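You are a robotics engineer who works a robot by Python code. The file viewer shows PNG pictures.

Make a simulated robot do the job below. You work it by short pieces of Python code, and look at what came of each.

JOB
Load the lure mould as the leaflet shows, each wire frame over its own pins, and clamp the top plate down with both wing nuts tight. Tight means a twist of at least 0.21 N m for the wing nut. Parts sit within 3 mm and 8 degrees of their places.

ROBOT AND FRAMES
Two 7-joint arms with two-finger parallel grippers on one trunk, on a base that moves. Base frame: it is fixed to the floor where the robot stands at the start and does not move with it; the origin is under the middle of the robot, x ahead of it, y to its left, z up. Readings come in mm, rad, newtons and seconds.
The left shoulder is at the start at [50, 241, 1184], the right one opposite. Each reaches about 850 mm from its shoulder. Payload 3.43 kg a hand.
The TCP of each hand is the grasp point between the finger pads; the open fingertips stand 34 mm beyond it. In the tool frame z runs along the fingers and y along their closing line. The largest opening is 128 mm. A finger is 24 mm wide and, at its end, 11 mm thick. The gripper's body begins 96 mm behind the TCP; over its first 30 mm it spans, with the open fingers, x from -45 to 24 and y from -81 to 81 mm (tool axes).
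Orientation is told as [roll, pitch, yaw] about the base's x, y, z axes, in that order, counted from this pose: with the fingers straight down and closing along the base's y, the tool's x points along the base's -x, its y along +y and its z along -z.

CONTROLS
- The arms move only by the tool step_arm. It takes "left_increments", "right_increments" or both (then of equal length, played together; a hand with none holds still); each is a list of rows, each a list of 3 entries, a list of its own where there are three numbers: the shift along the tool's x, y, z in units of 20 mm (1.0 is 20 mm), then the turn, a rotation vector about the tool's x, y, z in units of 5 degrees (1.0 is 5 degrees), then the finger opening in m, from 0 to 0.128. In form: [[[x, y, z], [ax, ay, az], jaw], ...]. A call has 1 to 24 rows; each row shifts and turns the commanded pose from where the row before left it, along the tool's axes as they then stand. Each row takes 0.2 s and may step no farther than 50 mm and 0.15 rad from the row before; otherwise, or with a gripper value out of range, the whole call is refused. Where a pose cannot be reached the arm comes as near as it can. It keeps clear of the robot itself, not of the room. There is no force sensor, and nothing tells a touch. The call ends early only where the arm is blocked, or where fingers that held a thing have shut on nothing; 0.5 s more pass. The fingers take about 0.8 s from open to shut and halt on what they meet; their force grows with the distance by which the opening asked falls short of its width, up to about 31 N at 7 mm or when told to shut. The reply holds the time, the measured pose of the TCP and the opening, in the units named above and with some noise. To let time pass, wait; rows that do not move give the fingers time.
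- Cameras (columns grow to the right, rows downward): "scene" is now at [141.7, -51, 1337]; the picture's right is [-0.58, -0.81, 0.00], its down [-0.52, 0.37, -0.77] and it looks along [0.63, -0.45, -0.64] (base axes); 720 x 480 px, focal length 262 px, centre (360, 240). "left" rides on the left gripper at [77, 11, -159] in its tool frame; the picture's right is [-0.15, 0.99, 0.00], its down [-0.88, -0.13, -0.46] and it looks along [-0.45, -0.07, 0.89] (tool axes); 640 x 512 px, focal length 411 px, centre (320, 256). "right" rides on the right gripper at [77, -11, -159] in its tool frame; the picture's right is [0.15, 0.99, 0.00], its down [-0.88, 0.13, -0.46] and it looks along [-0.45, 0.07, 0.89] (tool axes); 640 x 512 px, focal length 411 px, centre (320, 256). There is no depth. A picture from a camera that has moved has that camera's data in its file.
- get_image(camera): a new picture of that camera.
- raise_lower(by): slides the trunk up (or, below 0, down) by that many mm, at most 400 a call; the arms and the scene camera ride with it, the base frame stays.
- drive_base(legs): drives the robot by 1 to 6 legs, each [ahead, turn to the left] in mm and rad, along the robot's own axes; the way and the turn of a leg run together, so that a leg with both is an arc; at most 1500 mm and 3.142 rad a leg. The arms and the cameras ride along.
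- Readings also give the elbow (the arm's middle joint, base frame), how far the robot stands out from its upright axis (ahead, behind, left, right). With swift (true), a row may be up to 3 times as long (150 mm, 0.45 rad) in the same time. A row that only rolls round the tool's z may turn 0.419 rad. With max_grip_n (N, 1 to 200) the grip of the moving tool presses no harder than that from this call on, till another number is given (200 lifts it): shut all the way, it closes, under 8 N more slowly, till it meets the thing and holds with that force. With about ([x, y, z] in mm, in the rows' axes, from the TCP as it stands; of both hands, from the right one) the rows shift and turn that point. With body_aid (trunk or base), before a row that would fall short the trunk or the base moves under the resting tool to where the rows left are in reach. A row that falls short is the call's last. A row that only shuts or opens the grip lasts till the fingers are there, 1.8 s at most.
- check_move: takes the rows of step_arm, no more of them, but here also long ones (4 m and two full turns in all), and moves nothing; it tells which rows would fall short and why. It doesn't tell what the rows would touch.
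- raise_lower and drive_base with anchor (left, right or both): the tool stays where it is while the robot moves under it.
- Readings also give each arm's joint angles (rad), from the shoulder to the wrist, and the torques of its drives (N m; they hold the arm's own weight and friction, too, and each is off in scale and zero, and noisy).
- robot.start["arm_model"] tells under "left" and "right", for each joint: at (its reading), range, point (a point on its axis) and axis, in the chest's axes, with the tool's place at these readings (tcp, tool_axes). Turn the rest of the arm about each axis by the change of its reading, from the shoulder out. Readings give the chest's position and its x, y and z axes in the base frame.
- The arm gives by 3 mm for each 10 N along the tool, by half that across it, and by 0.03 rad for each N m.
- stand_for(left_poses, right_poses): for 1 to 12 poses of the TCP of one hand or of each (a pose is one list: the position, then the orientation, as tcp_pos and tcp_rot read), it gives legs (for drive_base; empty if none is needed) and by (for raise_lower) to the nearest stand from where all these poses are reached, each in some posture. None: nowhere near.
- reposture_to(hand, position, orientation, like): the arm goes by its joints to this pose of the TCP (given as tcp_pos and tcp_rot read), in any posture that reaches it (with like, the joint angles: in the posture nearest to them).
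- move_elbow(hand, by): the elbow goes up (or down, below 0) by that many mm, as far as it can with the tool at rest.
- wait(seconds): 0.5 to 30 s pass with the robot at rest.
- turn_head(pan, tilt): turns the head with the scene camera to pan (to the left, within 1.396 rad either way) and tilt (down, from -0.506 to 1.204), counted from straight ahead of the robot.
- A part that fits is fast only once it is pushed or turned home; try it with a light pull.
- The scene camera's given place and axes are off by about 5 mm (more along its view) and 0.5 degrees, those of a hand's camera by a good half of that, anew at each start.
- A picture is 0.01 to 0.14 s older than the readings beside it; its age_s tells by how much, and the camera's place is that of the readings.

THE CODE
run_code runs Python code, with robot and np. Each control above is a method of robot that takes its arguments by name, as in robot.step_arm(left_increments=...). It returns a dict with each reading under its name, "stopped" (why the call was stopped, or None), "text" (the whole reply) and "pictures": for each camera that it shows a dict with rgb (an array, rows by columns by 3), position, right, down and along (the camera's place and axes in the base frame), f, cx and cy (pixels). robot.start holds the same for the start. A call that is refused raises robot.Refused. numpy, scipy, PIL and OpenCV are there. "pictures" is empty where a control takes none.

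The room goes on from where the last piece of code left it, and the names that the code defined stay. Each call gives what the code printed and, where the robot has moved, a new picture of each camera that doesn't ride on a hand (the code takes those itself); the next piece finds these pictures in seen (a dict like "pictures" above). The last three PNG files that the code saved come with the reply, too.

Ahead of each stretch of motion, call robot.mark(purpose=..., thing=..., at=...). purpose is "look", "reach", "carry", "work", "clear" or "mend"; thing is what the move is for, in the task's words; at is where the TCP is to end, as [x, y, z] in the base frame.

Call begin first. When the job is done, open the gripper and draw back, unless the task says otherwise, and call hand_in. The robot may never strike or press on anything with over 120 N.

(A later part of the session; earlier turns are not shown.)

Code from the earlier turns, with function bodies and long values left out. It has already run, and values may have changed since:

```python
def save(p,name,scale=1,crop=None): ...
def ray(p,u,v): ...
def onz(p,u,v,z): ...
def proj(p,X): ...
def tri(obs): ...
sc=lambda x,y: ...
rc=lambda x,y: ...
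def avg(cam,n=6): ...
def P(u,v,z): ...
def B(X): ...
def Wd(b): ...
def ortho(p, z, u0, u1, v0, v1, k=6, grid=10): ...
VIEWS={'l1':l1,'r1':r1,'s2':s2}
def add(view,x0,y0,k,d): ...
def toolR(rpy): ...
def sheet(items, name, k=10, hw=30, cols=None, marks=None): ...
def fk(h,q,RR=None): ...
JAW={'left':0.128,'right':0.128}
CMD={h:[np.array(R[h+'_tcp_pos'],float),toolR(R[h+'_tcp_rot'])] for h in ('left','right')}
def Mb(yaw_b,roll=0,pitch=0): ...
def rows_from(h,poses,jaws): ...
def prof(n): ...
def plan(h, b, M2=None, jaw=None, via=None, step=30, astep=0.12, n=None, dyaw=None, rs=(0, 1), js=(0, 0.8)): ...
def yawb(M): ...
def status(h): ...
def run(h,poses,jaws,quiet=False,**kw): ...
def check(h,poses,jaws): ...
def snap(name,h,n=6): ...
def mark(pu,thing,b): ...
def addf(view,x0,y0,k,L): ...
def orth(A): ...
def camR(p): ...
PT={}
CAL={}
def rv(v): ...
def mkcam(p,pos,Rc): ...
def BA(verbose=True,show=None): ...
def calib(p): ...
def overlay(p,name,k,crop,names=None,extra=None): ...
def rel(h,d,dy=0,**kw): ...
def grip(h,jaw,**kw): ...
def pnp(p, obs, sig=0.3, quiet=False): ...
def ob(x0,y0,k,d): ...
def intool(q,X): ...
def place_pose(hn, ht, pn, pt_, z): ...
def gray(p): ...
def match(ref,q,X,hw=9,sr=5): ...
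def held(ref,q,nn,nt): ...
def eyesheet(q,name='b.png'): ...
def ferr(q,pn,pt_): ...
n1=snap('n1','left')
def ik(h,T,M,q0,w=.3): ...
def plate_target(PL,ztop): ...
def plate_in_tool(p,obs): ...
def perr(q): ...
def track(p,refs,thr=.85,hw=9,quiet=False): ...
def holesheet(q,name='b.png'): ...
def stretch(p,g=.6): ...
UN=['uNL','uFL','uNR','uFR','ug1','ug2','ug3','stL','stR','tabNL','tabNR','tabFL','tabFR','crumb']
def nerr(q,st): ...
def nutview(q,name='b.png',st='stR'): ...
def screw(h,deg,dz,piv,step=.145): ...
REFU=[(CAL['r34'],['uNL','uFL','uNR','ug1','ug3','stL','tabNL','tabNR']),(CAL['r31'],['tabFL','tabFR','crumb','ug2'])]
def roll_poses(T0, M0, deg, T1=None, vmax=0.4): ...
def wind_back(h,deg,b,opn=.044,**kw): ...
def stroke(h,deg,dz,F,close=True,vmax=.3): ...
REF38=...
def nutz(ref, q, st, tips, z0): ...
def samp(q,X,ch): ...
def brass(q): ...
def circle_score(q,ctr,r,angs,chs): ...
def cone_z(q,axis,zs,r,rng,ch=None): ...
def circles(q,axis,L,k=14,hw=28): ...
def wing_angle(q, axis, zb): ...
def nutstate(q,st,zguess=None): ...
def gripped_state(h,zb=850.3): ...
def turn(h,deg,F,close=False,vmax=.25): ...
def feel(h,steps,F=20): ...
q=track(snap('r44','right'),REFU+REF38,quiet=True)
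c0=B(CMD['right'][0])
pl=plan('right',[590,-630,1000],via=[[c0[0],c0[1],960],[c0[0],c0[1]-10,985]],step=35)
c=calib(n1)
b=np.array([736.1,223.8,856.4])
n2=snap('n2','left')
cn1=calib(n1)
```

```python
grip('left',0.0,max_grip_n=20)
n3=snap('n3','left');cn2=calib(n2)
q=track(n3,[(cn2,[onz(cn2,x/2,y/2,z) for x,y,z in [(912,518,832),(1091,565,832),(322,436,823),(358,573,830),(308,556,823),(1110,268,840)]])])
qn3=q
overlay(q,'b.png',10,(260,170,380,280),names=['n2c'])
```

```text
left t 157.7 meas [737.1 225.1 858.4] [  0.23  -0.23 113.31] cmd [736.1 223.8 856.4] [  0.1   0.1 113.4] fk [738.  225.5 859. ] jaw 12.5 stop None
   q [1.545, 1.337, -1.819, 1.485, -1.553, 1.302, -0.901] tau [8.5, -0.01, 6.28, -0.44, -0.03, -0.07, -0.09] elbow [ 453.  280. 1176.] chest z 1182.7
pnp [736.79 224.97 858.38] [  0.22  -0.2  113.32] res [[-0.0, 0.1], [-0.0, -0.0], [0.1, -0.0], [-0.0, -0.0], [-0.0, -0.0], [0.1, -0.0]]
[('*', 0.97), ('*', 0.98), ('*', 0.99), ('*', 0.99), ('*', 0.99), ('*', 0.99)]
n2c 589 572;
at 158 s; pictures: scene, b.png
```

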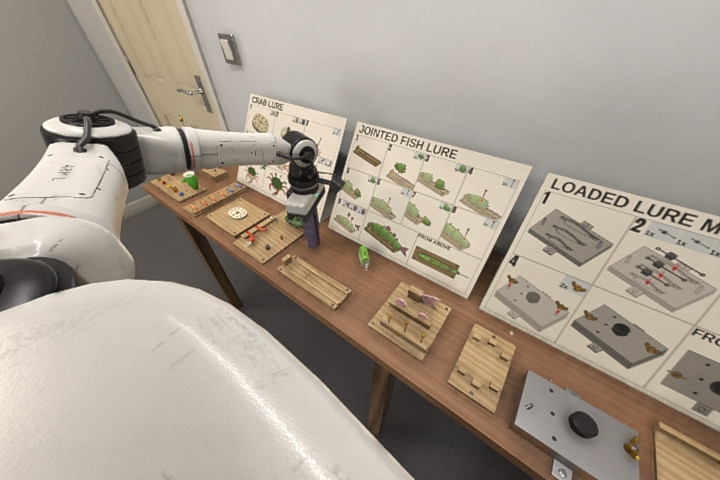

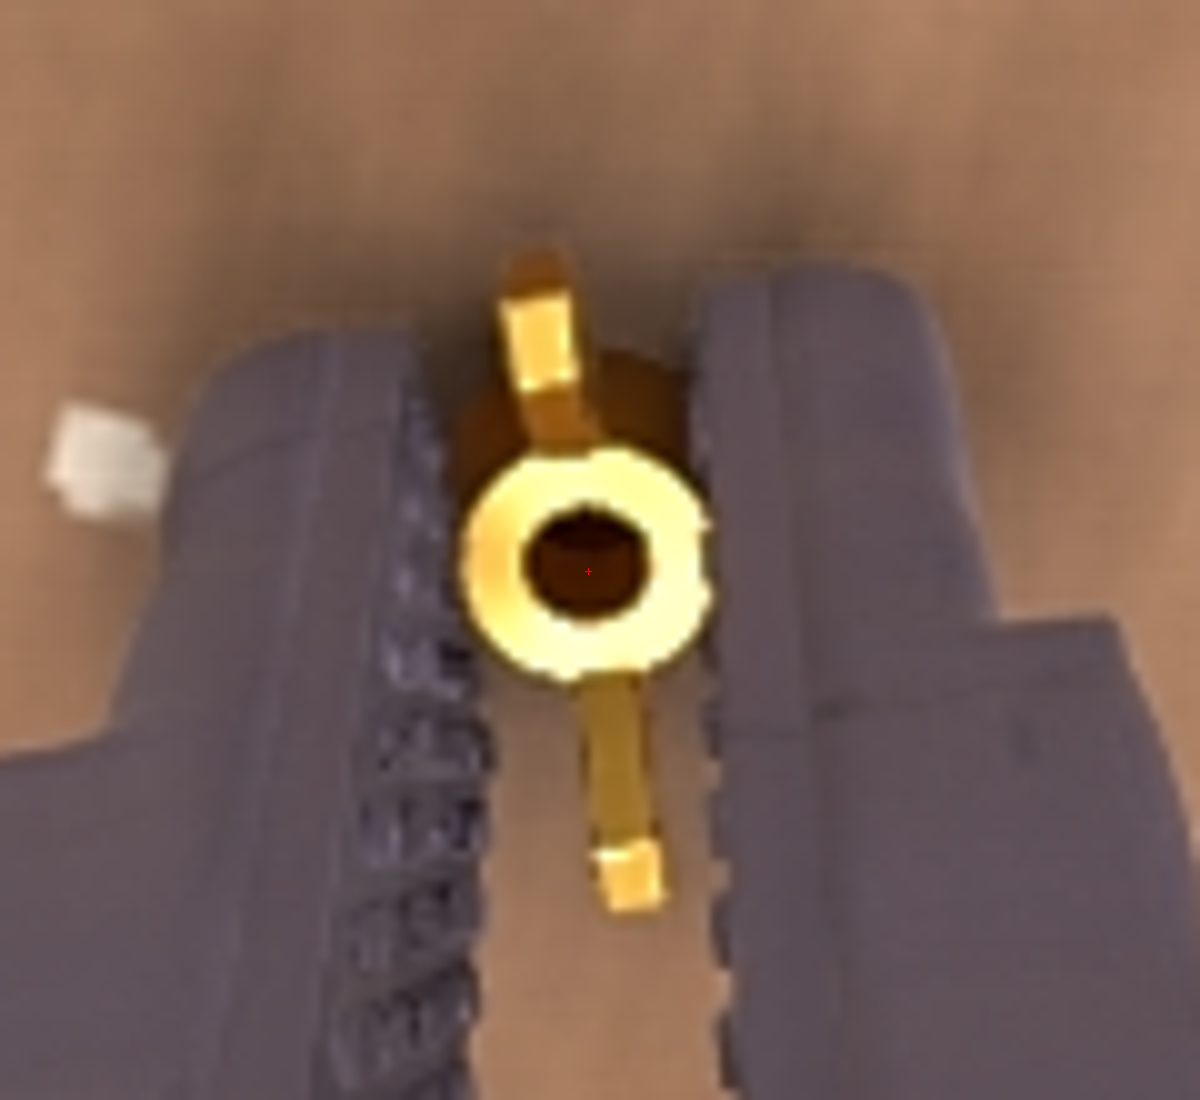

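```python
NT=intool(qn3,onz(qn3,260+58.7,170+56.4,832.5));NB=NT+qn3['M'].T@np.array([0,0,-10.]);print(NT,NB)
M=Mb(240);b=B(PT['stL']+[0,0,3.5]-M@NB)+[-.3,-1.1,-.3];print(b)
c0=B(CMD['left'][0])
mark('carry','left wing nut',b-[0,0,12])
pl=plan('left',b,M,via=[[c0[0],c0[1],990],[c0[0]-15,c0[1]-20,1000],[665,-150,965],[b[0],b[1]+10,975],[b[0],b[1],975]],step=38,rs=(.15,.9),astep=.14,dyaw=126.6)
print(len(pl[0]),[B(p[0]).round(0).tolist()+[round(yawb(p[1])[2])] for p in pl[0]])
pp=pl[0][1::2]+[pl[0][-1],(pl[0][-1][0],Mb(120)),(pl[0][-1][0],Mb(0))]
ck=robot.check_move(left_increments=rows_from('left',pp,[0]*len(pp)))['text'];print(ck)
```

```text
[ 0.409 -0.036 25.878] [ 0.443 -0.074 35.878]
[ 647.713 -327.5    902.63 ]
28 [[736.0, 224.0, 860.0, 113], [736.0, 224.0, 868.0, 113], [736.0, 223.0, 880.0, 113], [735.0, 222.0, 897.0, 113], [734.0, 216.0, 918.0, 113], [730.0, 203.0, 939.0, 113], [725.0, 178.0, 956.0, 118], [719.0, 149.0, 965.0, 126], [714.0, 119.0, 971.0, 133], [708.0, 89.0, 974.0, 141], [703.0, 58.0, 976.0, 149], [698.0, 27.0, 977.0, 157], [693.0, -3.0, 977.0, 165], [688.0, -34.0, 977.0, 172], [683.0, -65.0, 977.0, -180], [678.0, -95.0, 976.0, -172], [674.0, -126.0, 975.0, -164], [669.0, -157.0, 974.0, -156], [665.0, -188.0, 972.0, -148], [661.0, -218.0, 970.0, -141], [657.0, -249.0, 967.0, -133], [653.0, -279.0, 962.0, -125], [650.0, -303.0, 955.0, -120], [648.0, -320.0, 942.0, -120], [648.0, -326.0, 927.0, -120], [648.0, -327.0, 914.0, -120], [648.0, -327.0, 906.0, -120], [648.0, -328.0, 903.0, -120]]
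every row is in reach
at 158 s; pictures: scene
```

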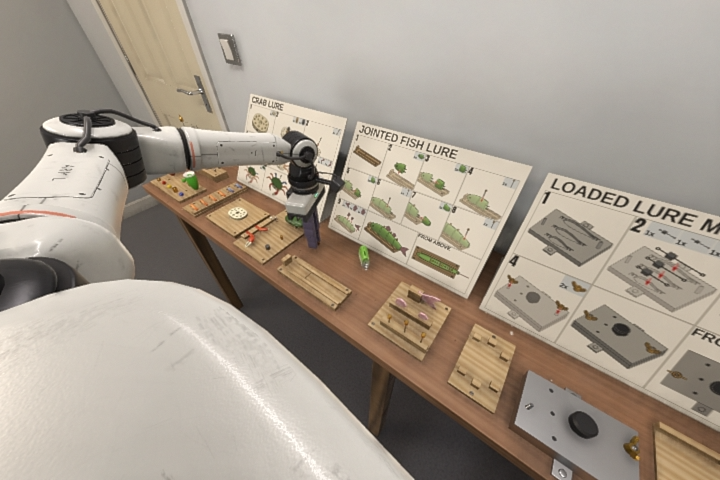

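```python
pl=plan('left',b,M,via=[[c0[0],c0[1],990],[c0[0]-15,c0[1]-20,1000],[665,-150,965],[b[0],b[1]+10,975],[b[0],b[1],975]],n=24,rs=(.08,.93),dyaw=126.6)
rw=rows_from('left',*pl);print(max(np.linalg.norm(r[0])*20 for r in rw),max(np.radians(np.linalg.norm(r[1])*5) for r in rw))
run('left',*pl)
n4=snap('n4','left')
REFL=[(CAL['r31'],['uNL','uFL','ug1','ug2','ug3','tabNL','tabNR','tabFL','crumb','bFR']),(CAL['l16'],['bFL','scF','bNR']),(CAL['l10'],['bNL','scN'])]
q=track(n4,REFL,thr=.88);nerr(q,'stL')
overlay(q,'a.png',2,(0,0,640,380),names=UN+['bFR','bFL','bNR','bNL','scN','scF'])
nutview(q,st='stL')
```

```text
36.12106533495634 0.1397589963619374
left t 162.8 meas [ 648.9 -328.5  903.4] [  -0.17    0.23 -120.11] cmd [ 647.7 -327.5  902.6] [   0.    0. -120.] fk [ 649.1 -327.9  903.8] jaw 12.5 stop None
   q [1.623, 0.082, -1.768, 1.576, -1.518, 1.384, 2.648] tau [12.36, -0.73, 5.85, -0.15, -0.14, -0.11, 0.0] elbow [ 639.  -35. 1196.] chest z 1184.0
pnp [ 647.97 -327.95  903.07] [  -0.19    0.36 -120.08] res [[0.0, 0.1], [0.1, 0.2], [0.1, 0.1], [-0.4, -0.2], [0.2, -0.4], [-0.1, -0.0]]
[('uNL', 0.97), ('uFL', 0.99), ('ug3', 0.99), ('tabNR', 0.97), ('tabFL', 0.98), ('crumb', 0.98)]
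nut bottom [ 648.14 -327.28  867.19] need [ 0.03  1.3  -3.64]
uNL 509 453; uFL 807 225; uFR 1070 629; ug1 663 551; ug2 744 469; ug3 838 375; stL 635 428; stR 976 687; tabNL 599 599; tabNR 641 644; tabFL 977 348; tabFR 1013 409; crumb 941 288; bFR 901 5; bNR 474 353; bNL 259 109; scN 392 223; 
stL 378 313; NT 390 411;
at 163 s; pictures: scene, a.png, b.png
```

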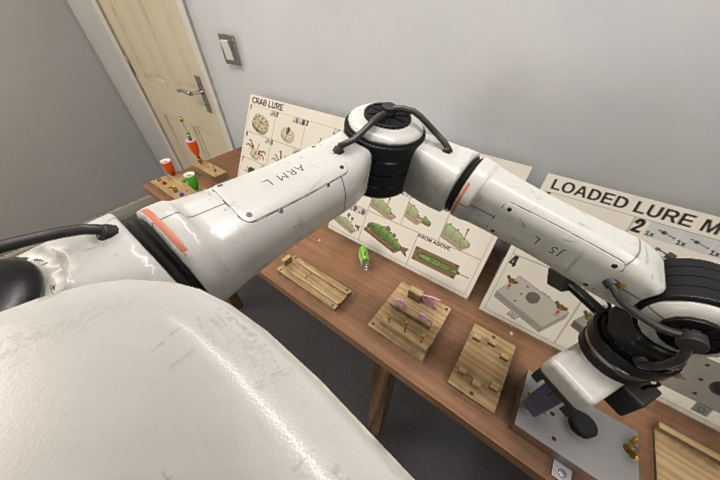

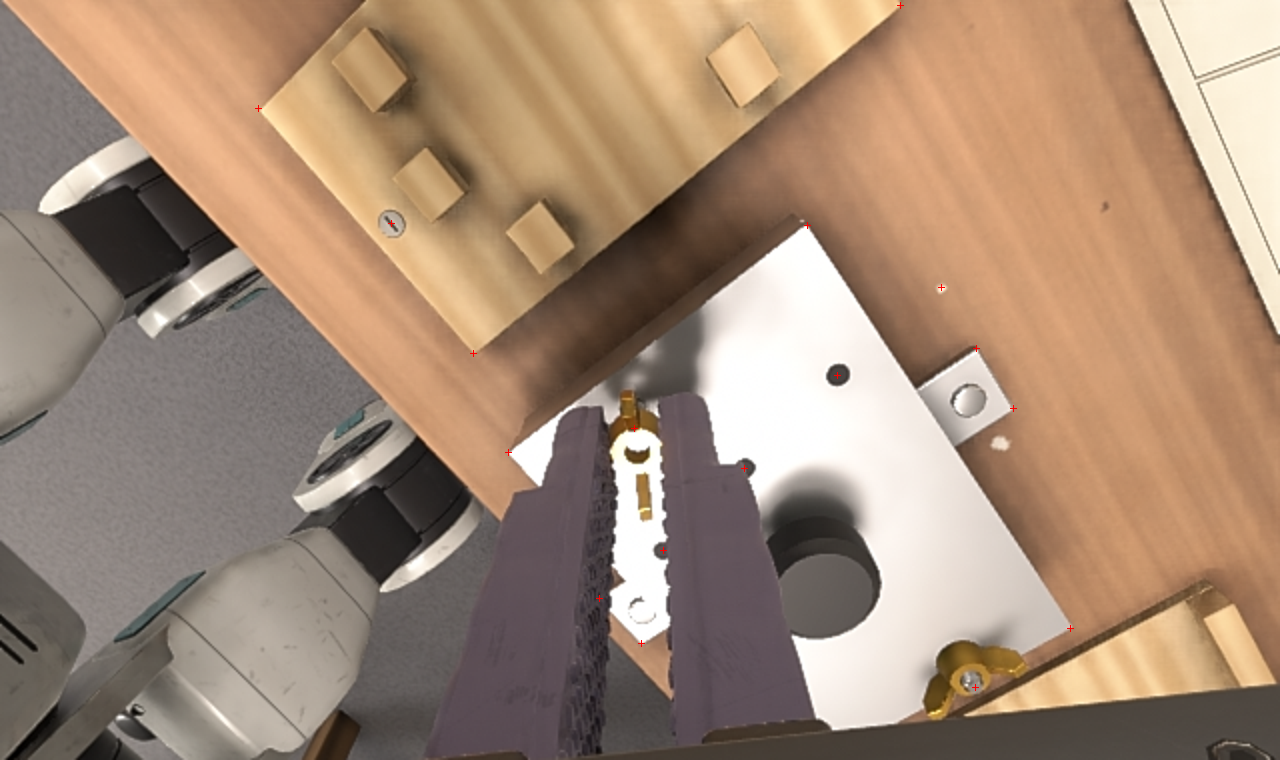

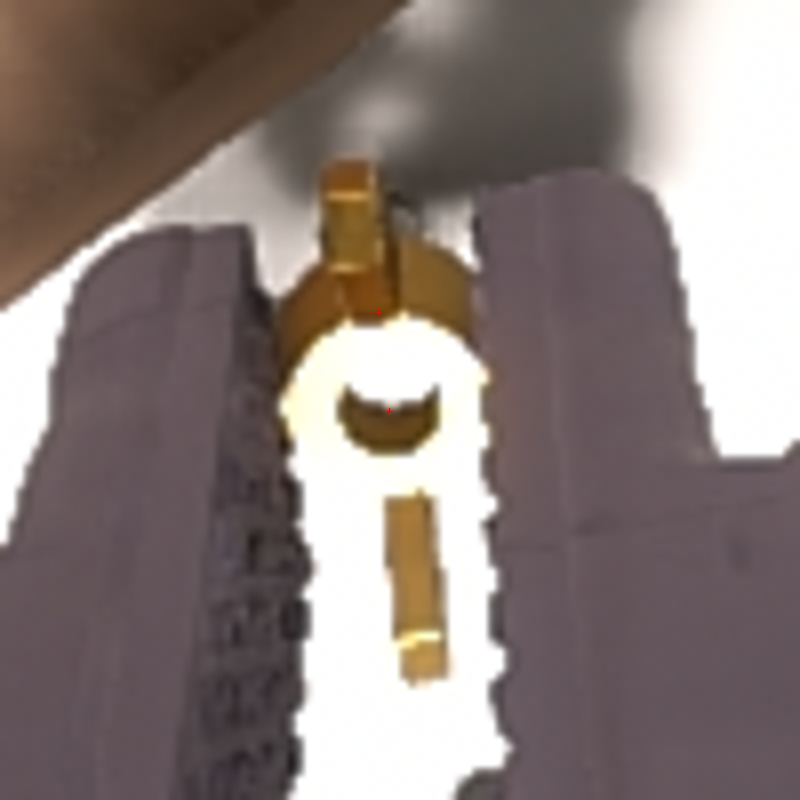

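```python
qn4=pnp(n4,[(PT[n],match(CAL['r31'],q,PT[n])[0]) for n in ['uNL','uFL','ug3','tabFL','crumb']]+ob(0,0,2,dict(bNL=(259.5,108.5),bNR=(474,353),scN=(392,223.5),tabFR=(1013,409))));nerr(qn4,'stL')
REFN4=[(qn4,['uNL','uFL','uFR','ug3','tabFL','tabFR','crumb','bNR','bNL','scN'])]
run('left',*rel('left',[0,1.1,-2.6],n=2))
q=track(snap('n5','left'),REFN4,quiet=True);e=nerr(q,'stL')
```

```text
pnp [ 648.01 -327.92  903.33] [  -0.2     0.34 -120.04] res [[0.1, 0.1], [0.1, 0.3], [-0.1, 0.1], [-0.0, -0.3], [-0.1, -0.1], [-0.1, 0.1], [0.1, -0.1], [-0.0, -0.2], [0.1, -0.0]]
nut bottom [ 648.16 -327.25  867.45] need [ 0.01  1.27 -3.9 ]
left t 163.4 meas [ 647.5 -326.3  901. ] [  -0.17    0.23 -120.11] cmd [ 647.7 -326.4  900. ] [   0.    0. -120.] fk [ 648.9 -325.8  901.4] jaw 12.5 stop None
   q [1.62, 0.087, -1.772, 1.583, -1.524, 1.381, 2.649] tau [12.35, 0.28, 6.38, 0.08, -0.07, -0.03, -0.02] elbow [ 638.  -36. 1194.] chest z 1184.0
nut bottom [ 648.58 -325.45  865.33] need [-0.41 -0.53 -1.78]
at 163 s; pictures: scene
```

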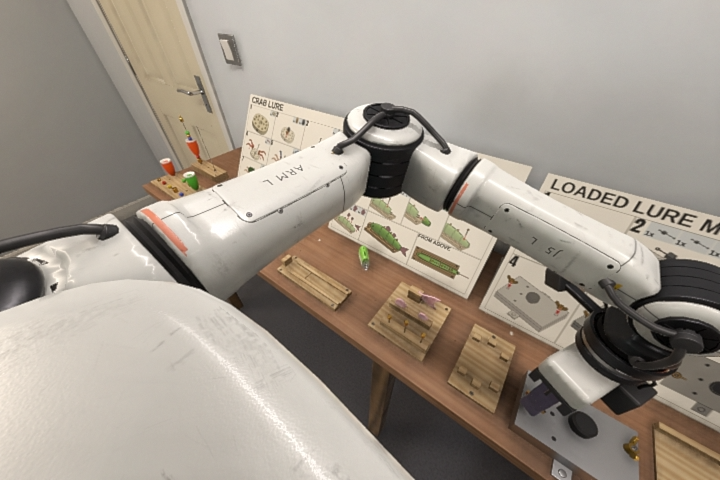

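```python
c0=B(CMD['left'][0])
run('left',*rel('left',[-.3,-.35,-5.0],n=3,via=[c0+[-.3,-.35,0]]))
q=track(snap('n6','left'),REFN4,quiet=True);e=nerr(q,'stL')
if e[2]>2.2:
    run('left',*rel('left',[0,0,-(9.3-e[2])-1.6],n=4))
    q=track(snap('n7','left'),REFN4,quiet=True);e=nerr(q,'stL')
nutview(q,st='stL')
```

```text
left t 164.2 meas [ 648.5 -326.9  895.8] [  -0.17    0.23 -120.11] cmd [ 647.4 -326.8  895. ] [   0.    0. -120.] fk [ 648.8 -325.8  896.4] jaw 12.5 stop None
   q [1.611, 0.086, -1.778, 1.58, -1.531, 1.374, 2.648] tau [11.96, -0.27, 6.42, -0.25, -0.21, -0.08, -0.01] elbow [ 639.  -32. 1191.] chest z 1184.0
nut bottom [ 648.46 -325.19  860.32] need [-0.29 -0.79  3.23]
left t 165.2 meas [ 647.9 -324.9  889.2] [   0.06    0.06 -120.05] cmd [ 647.4 -326.8  887.4] [   0.    0. -120.] fk [ 648.5 -325.9  891.3] jaw 12.4 stop None
   q [1.602, 0.089, -1.785, 1.585, -1.545, 1.36, 2.653] tau [9.47, -0.69, 3.31, 0.16, 0.11, 0.31, -0.04] elbow [ 638.  -33. 1190.] chest z 1184.2
nut bottom [ 648.28 -325.57  854.91] need [-0.11 -0.41  8.64]
stL 392 408; NT 390 411;
at 165 s; pictures: scene, b.png
```

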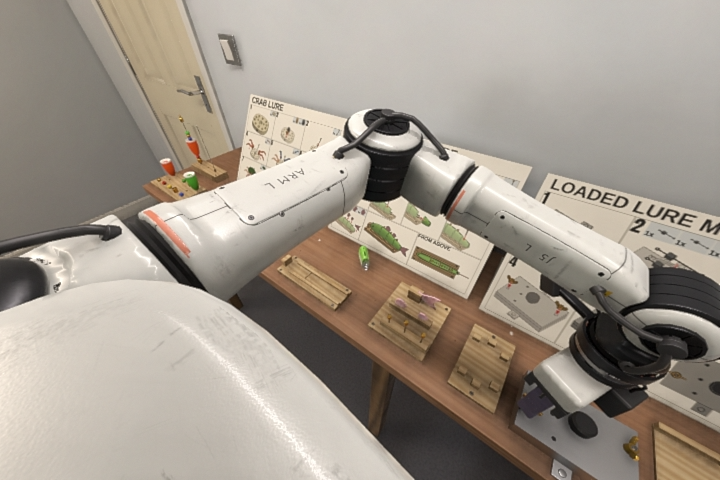

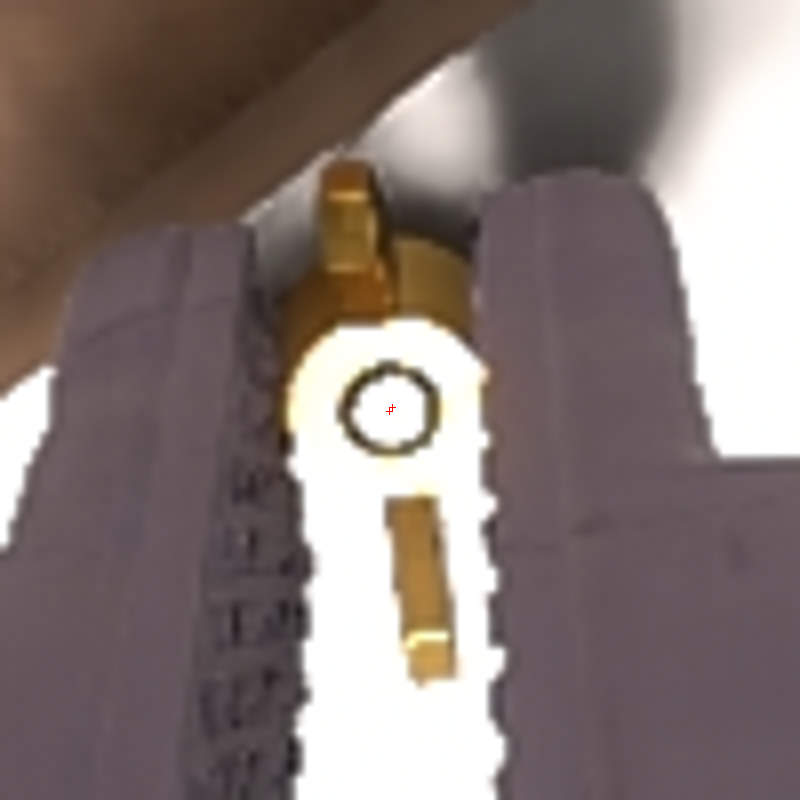

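```python
nutstate(q,'stL',854)
mark('work','left wing nut',[648.2,-326,885])
r=stroke('left',240,0.5,20,close=False,vmax=.26)
REFL2=[(qn4,['uNL','uFL','uFR','ug3','tabFL','tabFR','crumb','bNR','bNL']),(CAL['r34'],['ug1','tabNL','uNL']),(CAL['l10'],['scN','bNR','tabNL'])]
qb_=track(snap('n8','left'),REFL2,quiet=True);nutstate(qb_,'stL',853.3)
wind_back('left',180,[647.7,-326.9,885.5])
qa=track(snap('n9','left'),REFL2,quiet=True);nutstate(qa,'stL');status('left')
sheet([(x,(319,226),[proj(x,PT['stL'])]) for x in [qb_,qa]],'b.png',k=7,hw=40)
```

```text
nut bottom 854.0, wings trail 1.1, wings abs 61.0 hand [ 648.  -326.   890.8] [   0.12    0.09 -120.09]
left t 169.2 meas [ 648.4 -325.6  890.4] [ 0.23 -0.52  0.33] cmd [ 647.4 -326.8  887.9] [-0.  0. -0.] fk [ 649.3 -325.8  890.3] jaw 12.1 stop None
   q [1.583, 0.089, -1.765, 1.583, -1.569, 1.384, -1.527] tau [10.56, -1.07, 4.96, 0.15, 0.44, 0.09, -0.02] elbow [ 640.  -33. 1182.] chest z 1183.7
  nut bottom 853.3, wings trail 10.7, wings abs 11.2 hand [ 648.6 -326.1  889.8] [ 0.19 -0.54  0.45]
  nut bottom 854.0, wings trail 14.8, wings abs 15.0 hand [ 647.8 -326.3  886. ] [  -0.35    0.31 -179.88]
left t 172.3 meas [ 647.9 -326.9  885.8] [  -0.4     0.34 -179.94] cmd [ 647.7 -326.9  885.5] [  0.   0. 180.] fk [ 648.7 -325.5  886.9] jaw 44.0 stop None
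   q [1.585, 0.084, -1.782, 1.578, -1.564, 1.367, 1.611] tau [12.61, 0.52, 6.34, -0.29, 0.02, -0.2, -0.16] elbow [ 635.  -31. 1182.] chest z 1185.0
0 x0,y0 (whole sheet) 279 186 k 7
1 x0,y0 (whole sheet) 199 186 k 7
at 172 s; pictures: scene, b.png
```

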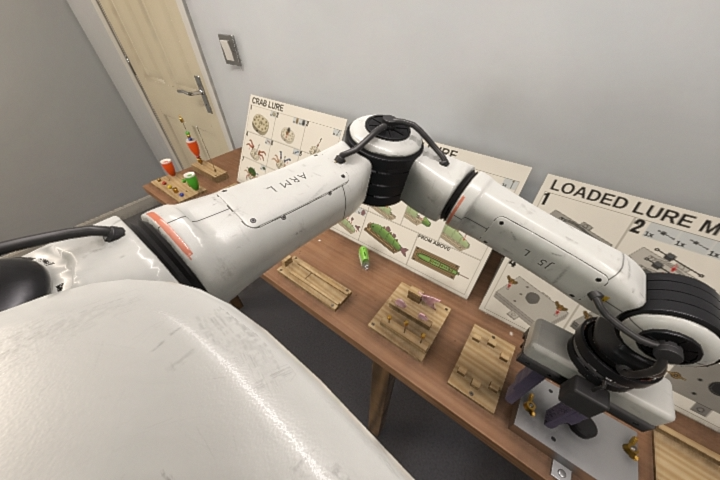

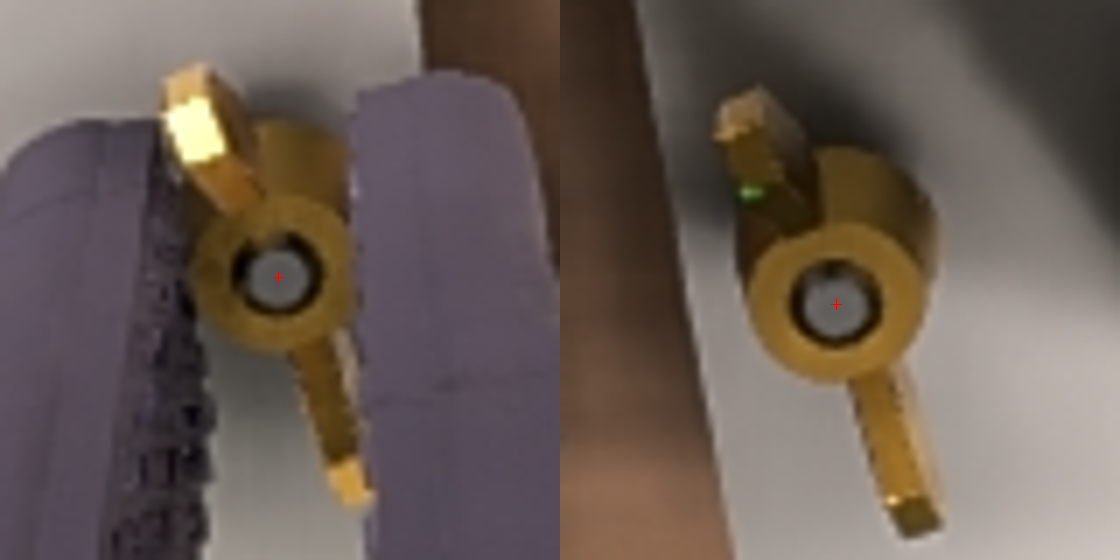

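```python
REFA=[(qa,['uNL','uFL','ug3','ug1','tabFL','tabFR','crumb','bNR','bFR','bFL','scF'])]
def cycles(n,z0):
    global qa
    out=[]
    for i in range(n):
        r=turn('left',180,20,close=True,vmax=.3);q,tr,jaw,tau=gripped_state('left',z0-.5*(i+1))
        if r['stopped'] or tr>26 or jaw>14 or abs(tau)>.2: print('CHECK');break
        wind_back('left',180,[647.7,-326.9,max(884.3,z0-.5*(i+1)+32.3)])
        qa=track(snap('n10','left'),REFA,quiet=True);zb,tr,_=nutstate(qa,'stL');out.append(qa)
        if abs(tr)>26: print('CHECK');break
    return out
qs2=[qa]+cycles(3,853.3);status('left')
sheet([(x,(319,226),[proj(x,PT['stL'])]) for x in qs2],'b.png',k=5,hw=36)
```

```text
t 176.5 yaw 0.0 trail 13.9 abs 13.9 jaw 13.6 tau7 -0.07 hand lag 0.02 z 885.2 
  nut bottom 852.9, wings trail 16.7, wings abs 16.9 hand [ 648.5 -325.2  886.1] [   0.04    0.1  -179.83]
  t 184.0 yaw -0.1 trail 14.3 abs 14.2 jaw 13.2 tau7 -0.05 hand lag -0.09 z 885.3 
  nut bottom 852.5, wings trail 19.1, wings abs 18.6 hand [ 648.5 -326.3  884.8] [ -0.22  -0.13 179.48]
  t 191.8 yaw -0.3 trail 15.2 abs 14.9 jaw 13.5 tau7 0.03 hand lag -0.28 z 884.3 
  nut bottom 852.4, wings trail 20.1, wings abs 19.7 hand [ 647.4 -326.1  884.4] [ -0.12   0.03 179.64]
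left t 195.8 meas [ 646.7 -326.8  884.3] [ -0.11   0.11 179.66] cmd [ 647.7 -326.9  884.3] [  0.   0. 180.] fk [ 646.  -325.7  883.3] jaw 44.6 stop None
   q [1.581, 0.087, -1.787, 1.581, -1.562, 1.358, 1.602] tau [13.21, 0.32, 6.81, -0.64, 0.05, 0.01, -0.02] elbow [ 637.  -32. 1184.] chest z 1184.4
0 x0,y0 (whole sheet) 283 190 k 5
1 x0,y0 (whole sheet) 211 190 k 5
2 x0,y0 (whole sheet) 139 190 k 5
3 x0,y0 (whole sheet) 67 190 k 5
at 196 s; pictures: scene, b.png
```

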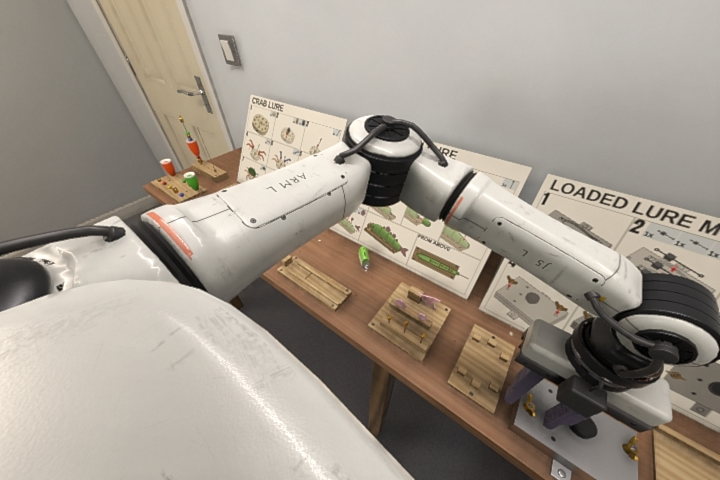

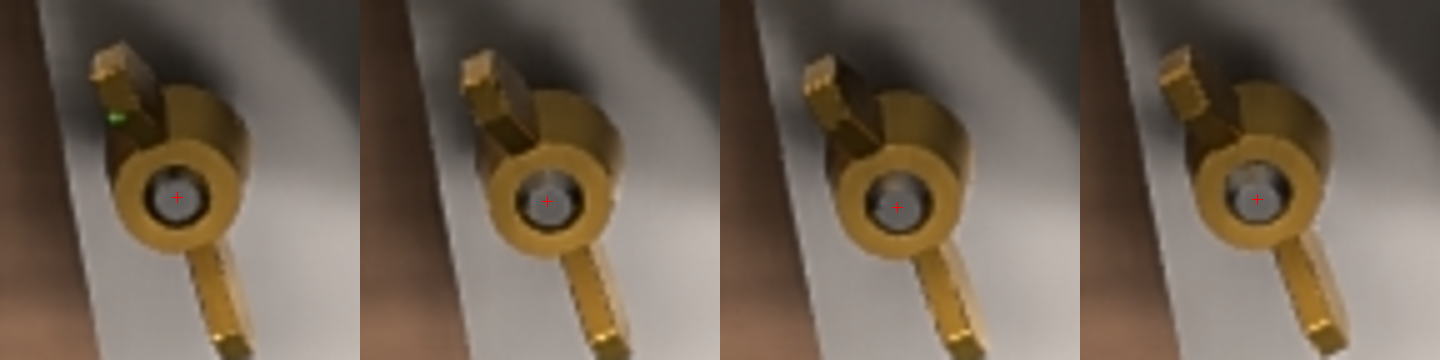

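```python
def cycles(backs,z0):
    global qa
    out=[]
    for i,bk in enumerate(backs):
        r=turn('left',180,20,close=True,vmax=.3);q,tr,jaw,tau=gripped_state('left',z0-.5*(i+1))
        if r['stopped'] or tr>26 or jaw>14.3 or abs(tau)>.2: print('CHECK');break
        wind_back('left',bk,[647.8,-326.9,884.5])
        qa=track(snap('n10','left'),REFA,quiet=True);zb,tr,_=nutstate(qa,'stL');out.append(qa)
        if abs(tr)>26: print('CHECK');break
    return out
qs2=cycles([200,180,183],851.9);status('left')
sheet([(x,(319,226),[proj(x,PT['stL'])]) for x in qs2],'b.png',k=6,hw=40)
```

```text
t 200.1 yaw -0.4 trail 14.8 abs 14.4 jaw 13.3 tau7 -0.04 hand lag -0.43 z 884.7 
  nut bottom 851.7, wings trail 0.7, wings abs 20.6 hand [ 647.7 -326.   884.5] [  -0.25    0.1  -160.1 ]
  t 207.6 yaw 19.9 trail 3.3 abs 23.1 jaw 13.3 tau7 -0.07 hand lag -0.12 z 884.2 
  nut bottom 851.3, wings trail 4.1, wings abs 24.0 hand [ 647.8 -326.2  884.7] [  -0.      0.24 -160.15]
  t 215.1 yaw 19.9 trail 10.1 abs 30.0 jaw 13.1 tau7 -0.11 hand lag -0.13 z 884.4 
  nut bottom 851.0, wings trail 7.0, wings abs 29.8 hand [ 647.8 -325.9  885.1] [  -0.08    0.08 -157.12]
left t 218.1 meas [ 647.3 -325.4  884.6] [  -0.17    0.06 -156.95] cmd [ 647.8 -326.9  884.5] [   0.    0. -157.] fk [ 646.8 -325.6  884.8] jaw 44.2 stop None
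   q [1.585, 0.087, -1.792, 1.578, -1.557, 1.351, 2.007] tau [12.18, -0.37, 6.41, -0.25, -0.01, 0.01, -0.03] elbow [ 635.  -32. 1185.] chest z 1186.0
0 x0,y0 (whole sheet) 279 186 k 6
1 x0,y0 (whole sheet) 199 186 k 6
2 x0,y0 (whole sheet) 119 186 k 6
at 218 s; pictures: scene, b.png
```

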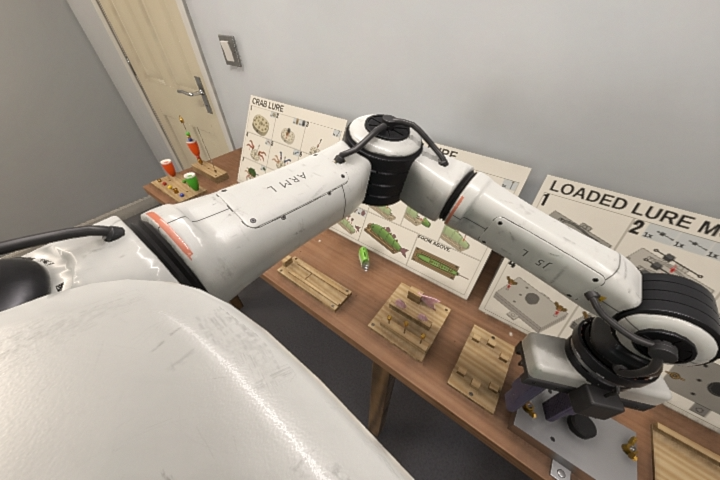

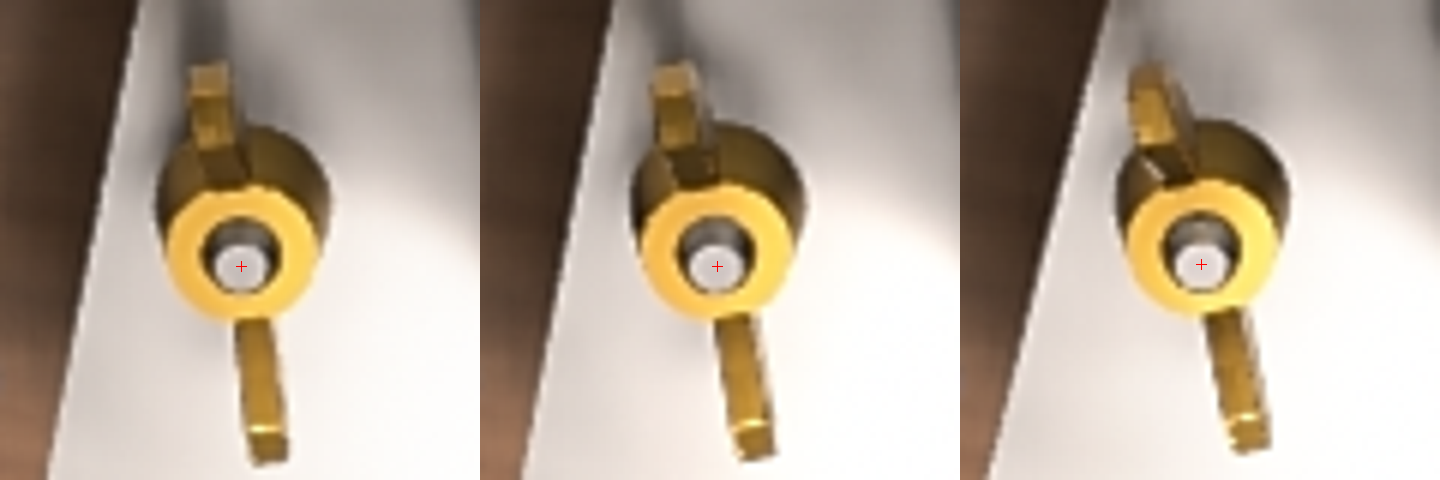

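```python
for d in [135,28,12,8,8,7,7,7,7]:
    r=turn('left',d,20,close=JAW['left']>0);q,tr,jaw,tau=gripped_state('left')
    if r['stopped'] or tau<-.42 or jaw>16: break
sheet([(q,(319,226))],'b.png',k=8,hw=40);status('left')
```

```text
t 222.2 yaw 67.6 trail 8.9 abs 76.4 jaw 12.8 tau7 -0.06 hand lag -0.44 z 884.8 
  t 223.1 yaw 39.9 trail 14.7 abs 54.6 jaw 12.4 tau7 -0.19 hand lag -0.12 z 885.2 
  t 223.9 yaw 27.9 trail 16.1 abs 44.0 jaw 12.5 tau7 -0.22 hand lag -0.08 z 884.8 
  t 224.4 yaw 20.1 trail 16.4 abs 36.5 jaw 12.9 tau7 -0.33 hand lag 0.13 z 885.1 
  t 224.9 yaw 12.6 trail 16.2 abs 28.8 jaw 13.0 tau7 -0.43 hand lag 0.58 z 885.4 
0 x0,y0 (whole sheet) 279 186 k 8
left t 224.9 meas [ 647.7 -325.9  885.3] [ 0.23 -0.11 12.53] cmd [ 647.8 -326.9  884. ] [ 0.  0. 12.] fk [ 647.6 -325.5  884.4] jaw 13.0 stop None
   q [1.566, 0.089, -1.772, 1.574, -1.576, 1.372, -1.318] tau [11.19, -0.37, 5.62, 0.76, 0.08, -0.07, -0.43] elbow [ 639.  -30. 1180.] chest z 1186.0
at 225 s; pictures: scene, b.png
```

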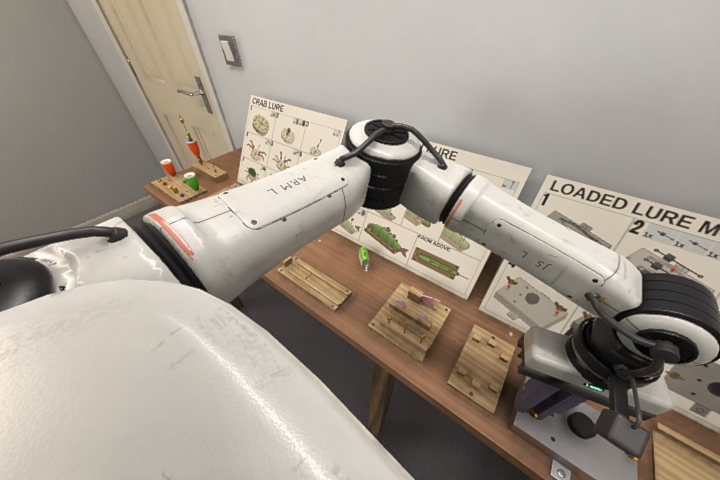

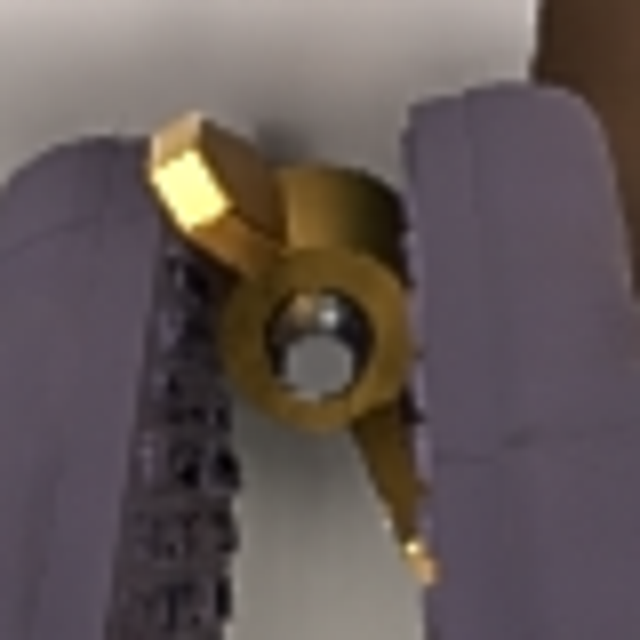

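```python
mark('clear','left wing nut',[590,-340,1000])
grip('left',0.044)
q=track(snap('n11','left'),REFL2,quiet=True);nutstate(q,'stL',850)
c0=B(CMD['left'][0])
run('left',*plan('left',[590,-345,1000],jaw=.128,via=[[c0[0],c0[1],965]],step=30,js=(.4,1)),max_grip_n=200)
q=calib(snap('n12','left'));sF=snap('sF','scene')
save(q,'a.png',2)
save(sF,'b.png',7,(480,340,680,480))
```

```text
left t 225.6 meas [ 647.9 -326.4  883.6] [ 0.17 -0.06 11.56] cmd [ 647.8 -326.9  884. ] [ 0.  0. 12.] fk [ 647.6 -325.8  883.2] jaw 43.9 stop None
   q [1.564, 0.089, -1.773, 1.574, -1.578, 1.37, -1.333] tau [12.54, -1.14, 6.29, -0.28, -0.04, -0.07, -0.02] elbow [ 638.  -35. 1180.] chest z 1185.9
  nut bottom 850.0, wings trail 26.0, wings abs 37.6 hand [ 647.5 -325.9  883.1] [ 0.16 -0.04 11.6 ]
left t 227.2 meas [ 589.5 -343.1 1000.2] [-0.06 -0.23 11.79] cmd [ 590. -345. 1000.] [ 0.  0. 12.] fk [ 590.2 -343.5 1000.4] jaw 128.0 stop None
   q [1.78, 0.044, -1.602, 1.709, -1.37, 1.524, -1.161] tau [11.19, 0.56, 6.07, -1.71, 0.0, -0.1, -0.05] elbow [ 629.  -48. 1246.] chest z 1183.3
at 227 s; pictures: scene, a.png, b.png
```

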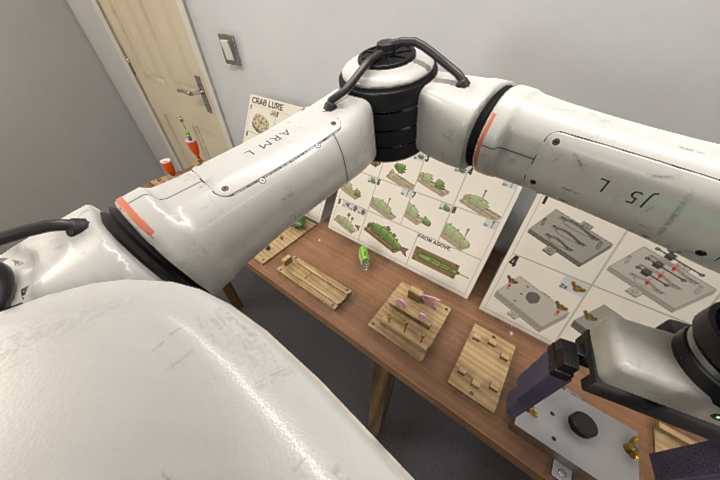

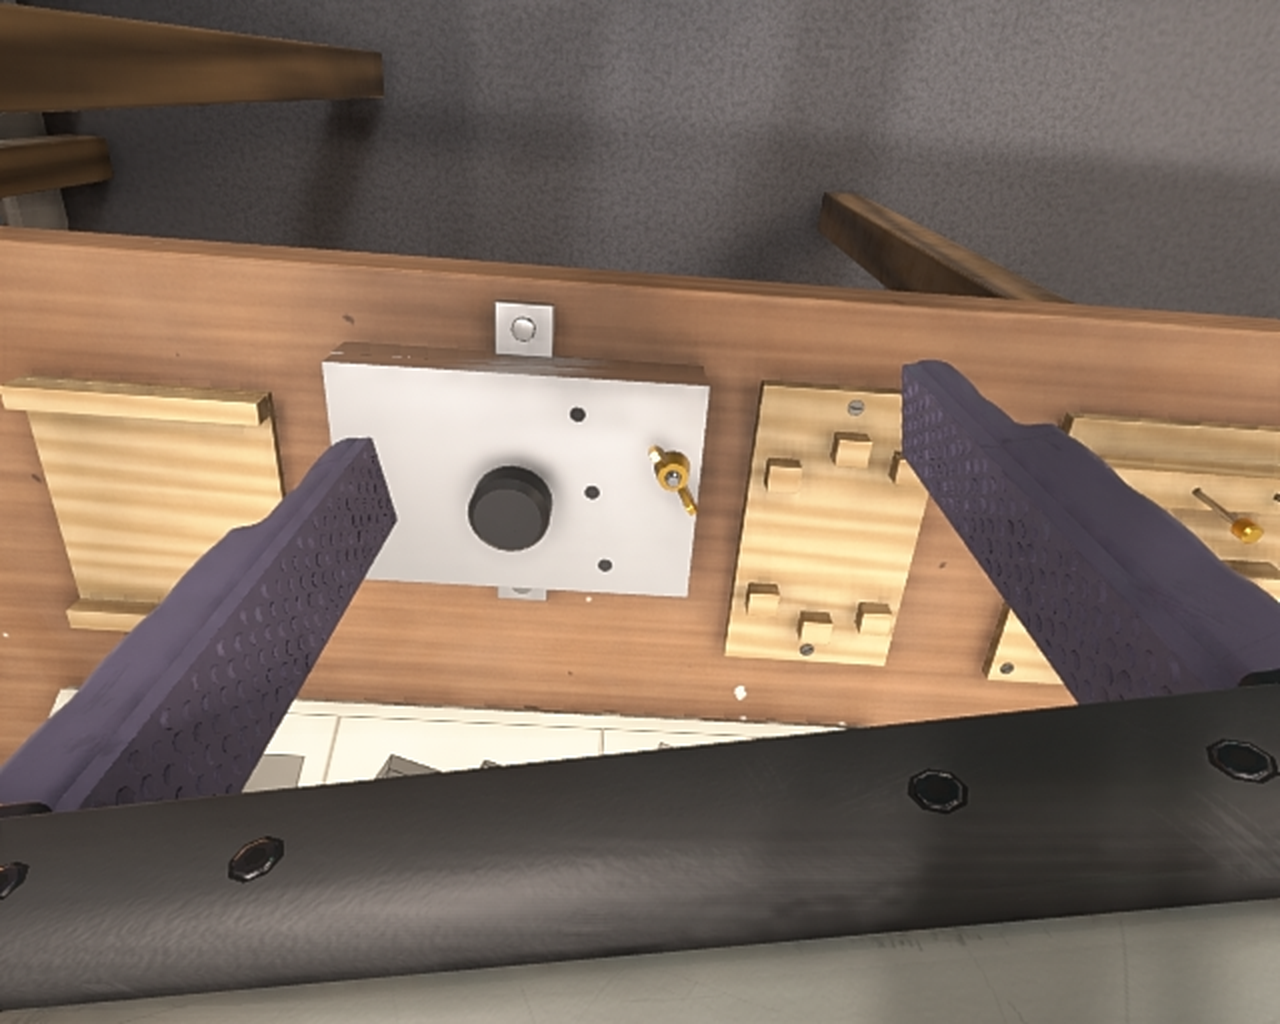

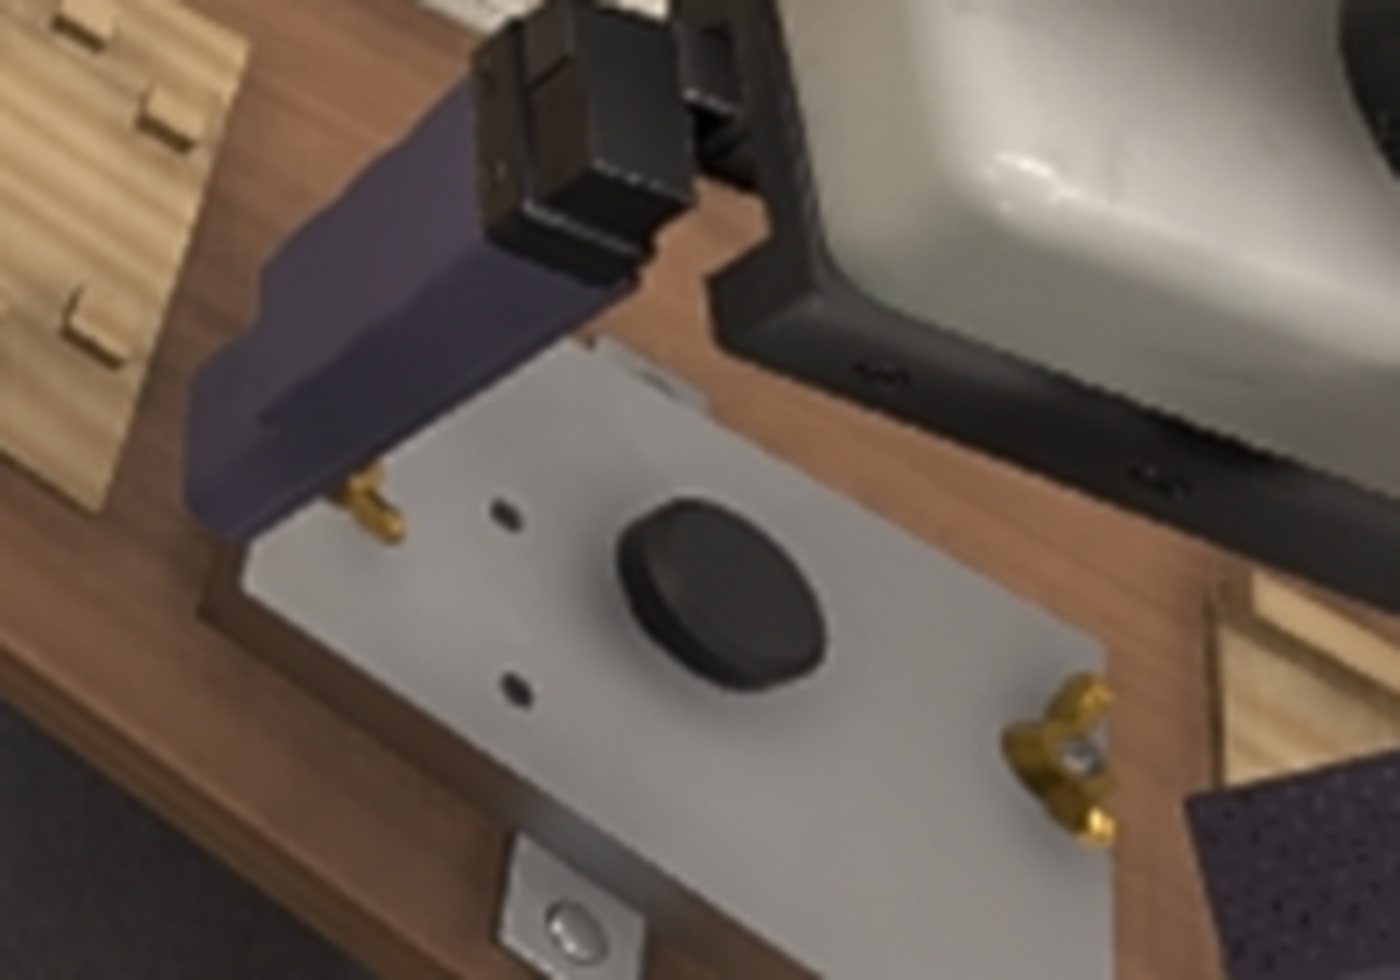

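```python
q=track(VIEWS['n12'],REFL2,quiet=True)
print('left nut',wing_angle(q,PT['stL'],850))
c=calib(sF);a=B(onz(c,480+1097/7,340+690/7,866.5))-B(onz(c,480+1101/7,340+826/7,866.5));print('right nut',np.degrees(np.arctan2(a[1],a[0])))
for n,m,(x,y) in [('uNL','mNL',(709.5,387)),('uFL','mFL',(688,596)),('uNR','mNR',(323,362.5))]: print(n,(B(onz(q,x/2,y/2,850))-B(PT[m])).round(1))
save(q,'a.png',6,(150,140,370,310))
```

```text
left nut (np.float64(27.949048551208193), np.float64(39.754872043807865))
right nut 0.03995694928061207
uNL [-0.3  0.  12.5]
uFL [-1.4  1.2 12.5]
uNR [ 0.6  0.9 12.5]
at 227 s; pictures: a.png
```

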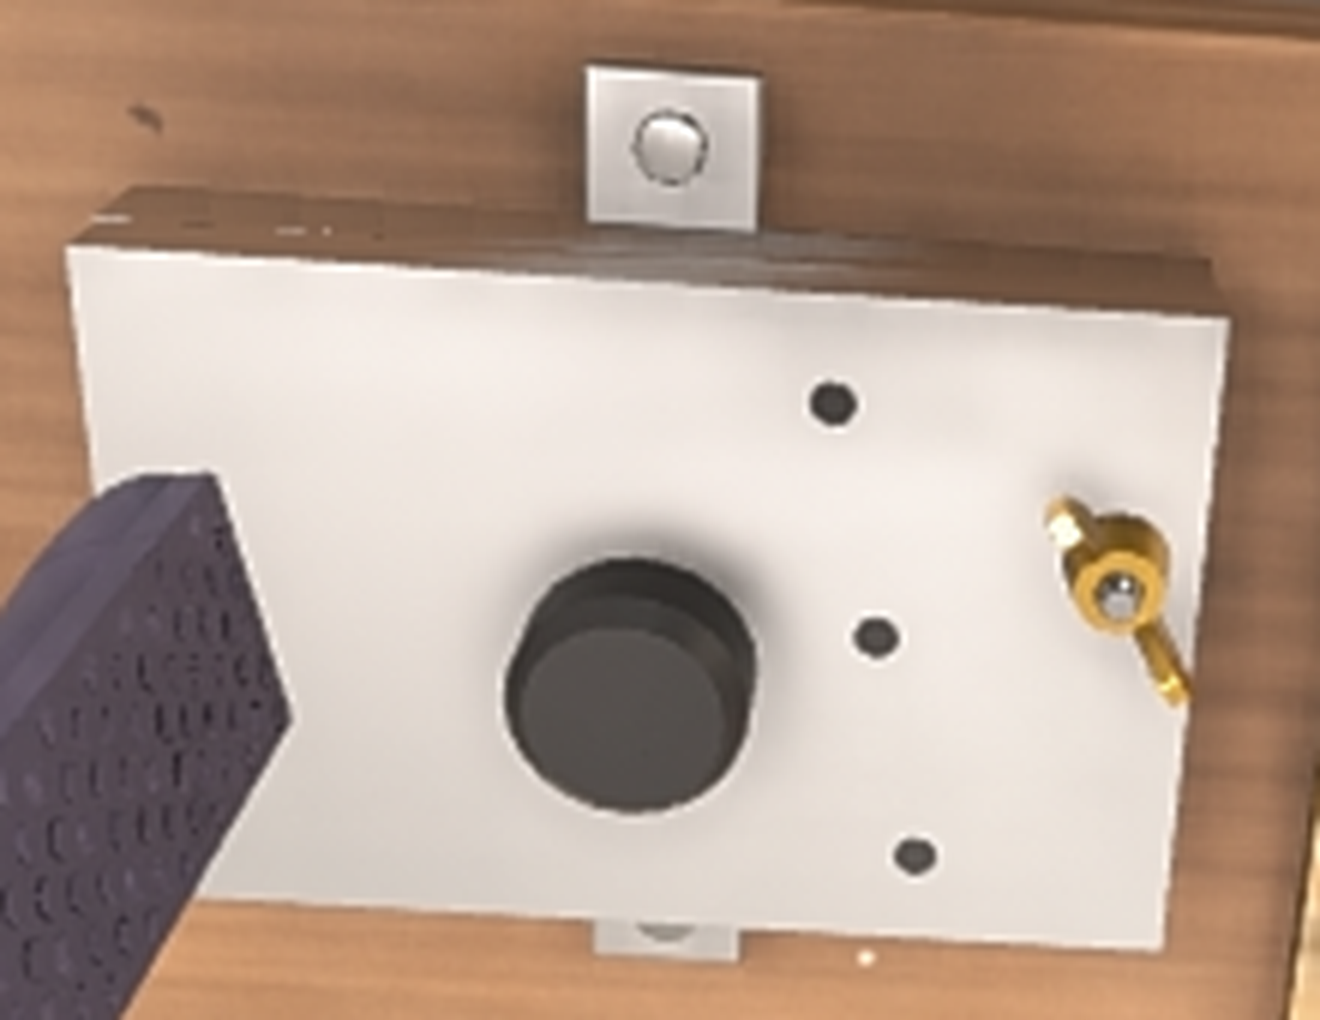

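```python
a=B(onz(q,150+1175/6,140+688/6,866.5))-B(onz(q,150+1070/6,140+524/6,866.5));print('left nut by tips',np.degrees(np.arctan2(a[1],a[0])))
import time;time.sleep(3)
p=avg('left');q2=dict(q);q2['rgb']=p['rgb'];print(wing_angle(q,PT['stL'],850),wing_angle(q2,PT['stL'],850))
```

```text
left nut by tips 34.50694339725686
(np.float64(27.949048551208193), np.float64(39.754872043807865)) (np.float64(27.914984353254294), np.float64(39.72080784585398))
at 227 s; pictures: none, as the robot has not moved
```

Request:
hand_in()

```text
Handed in.
```

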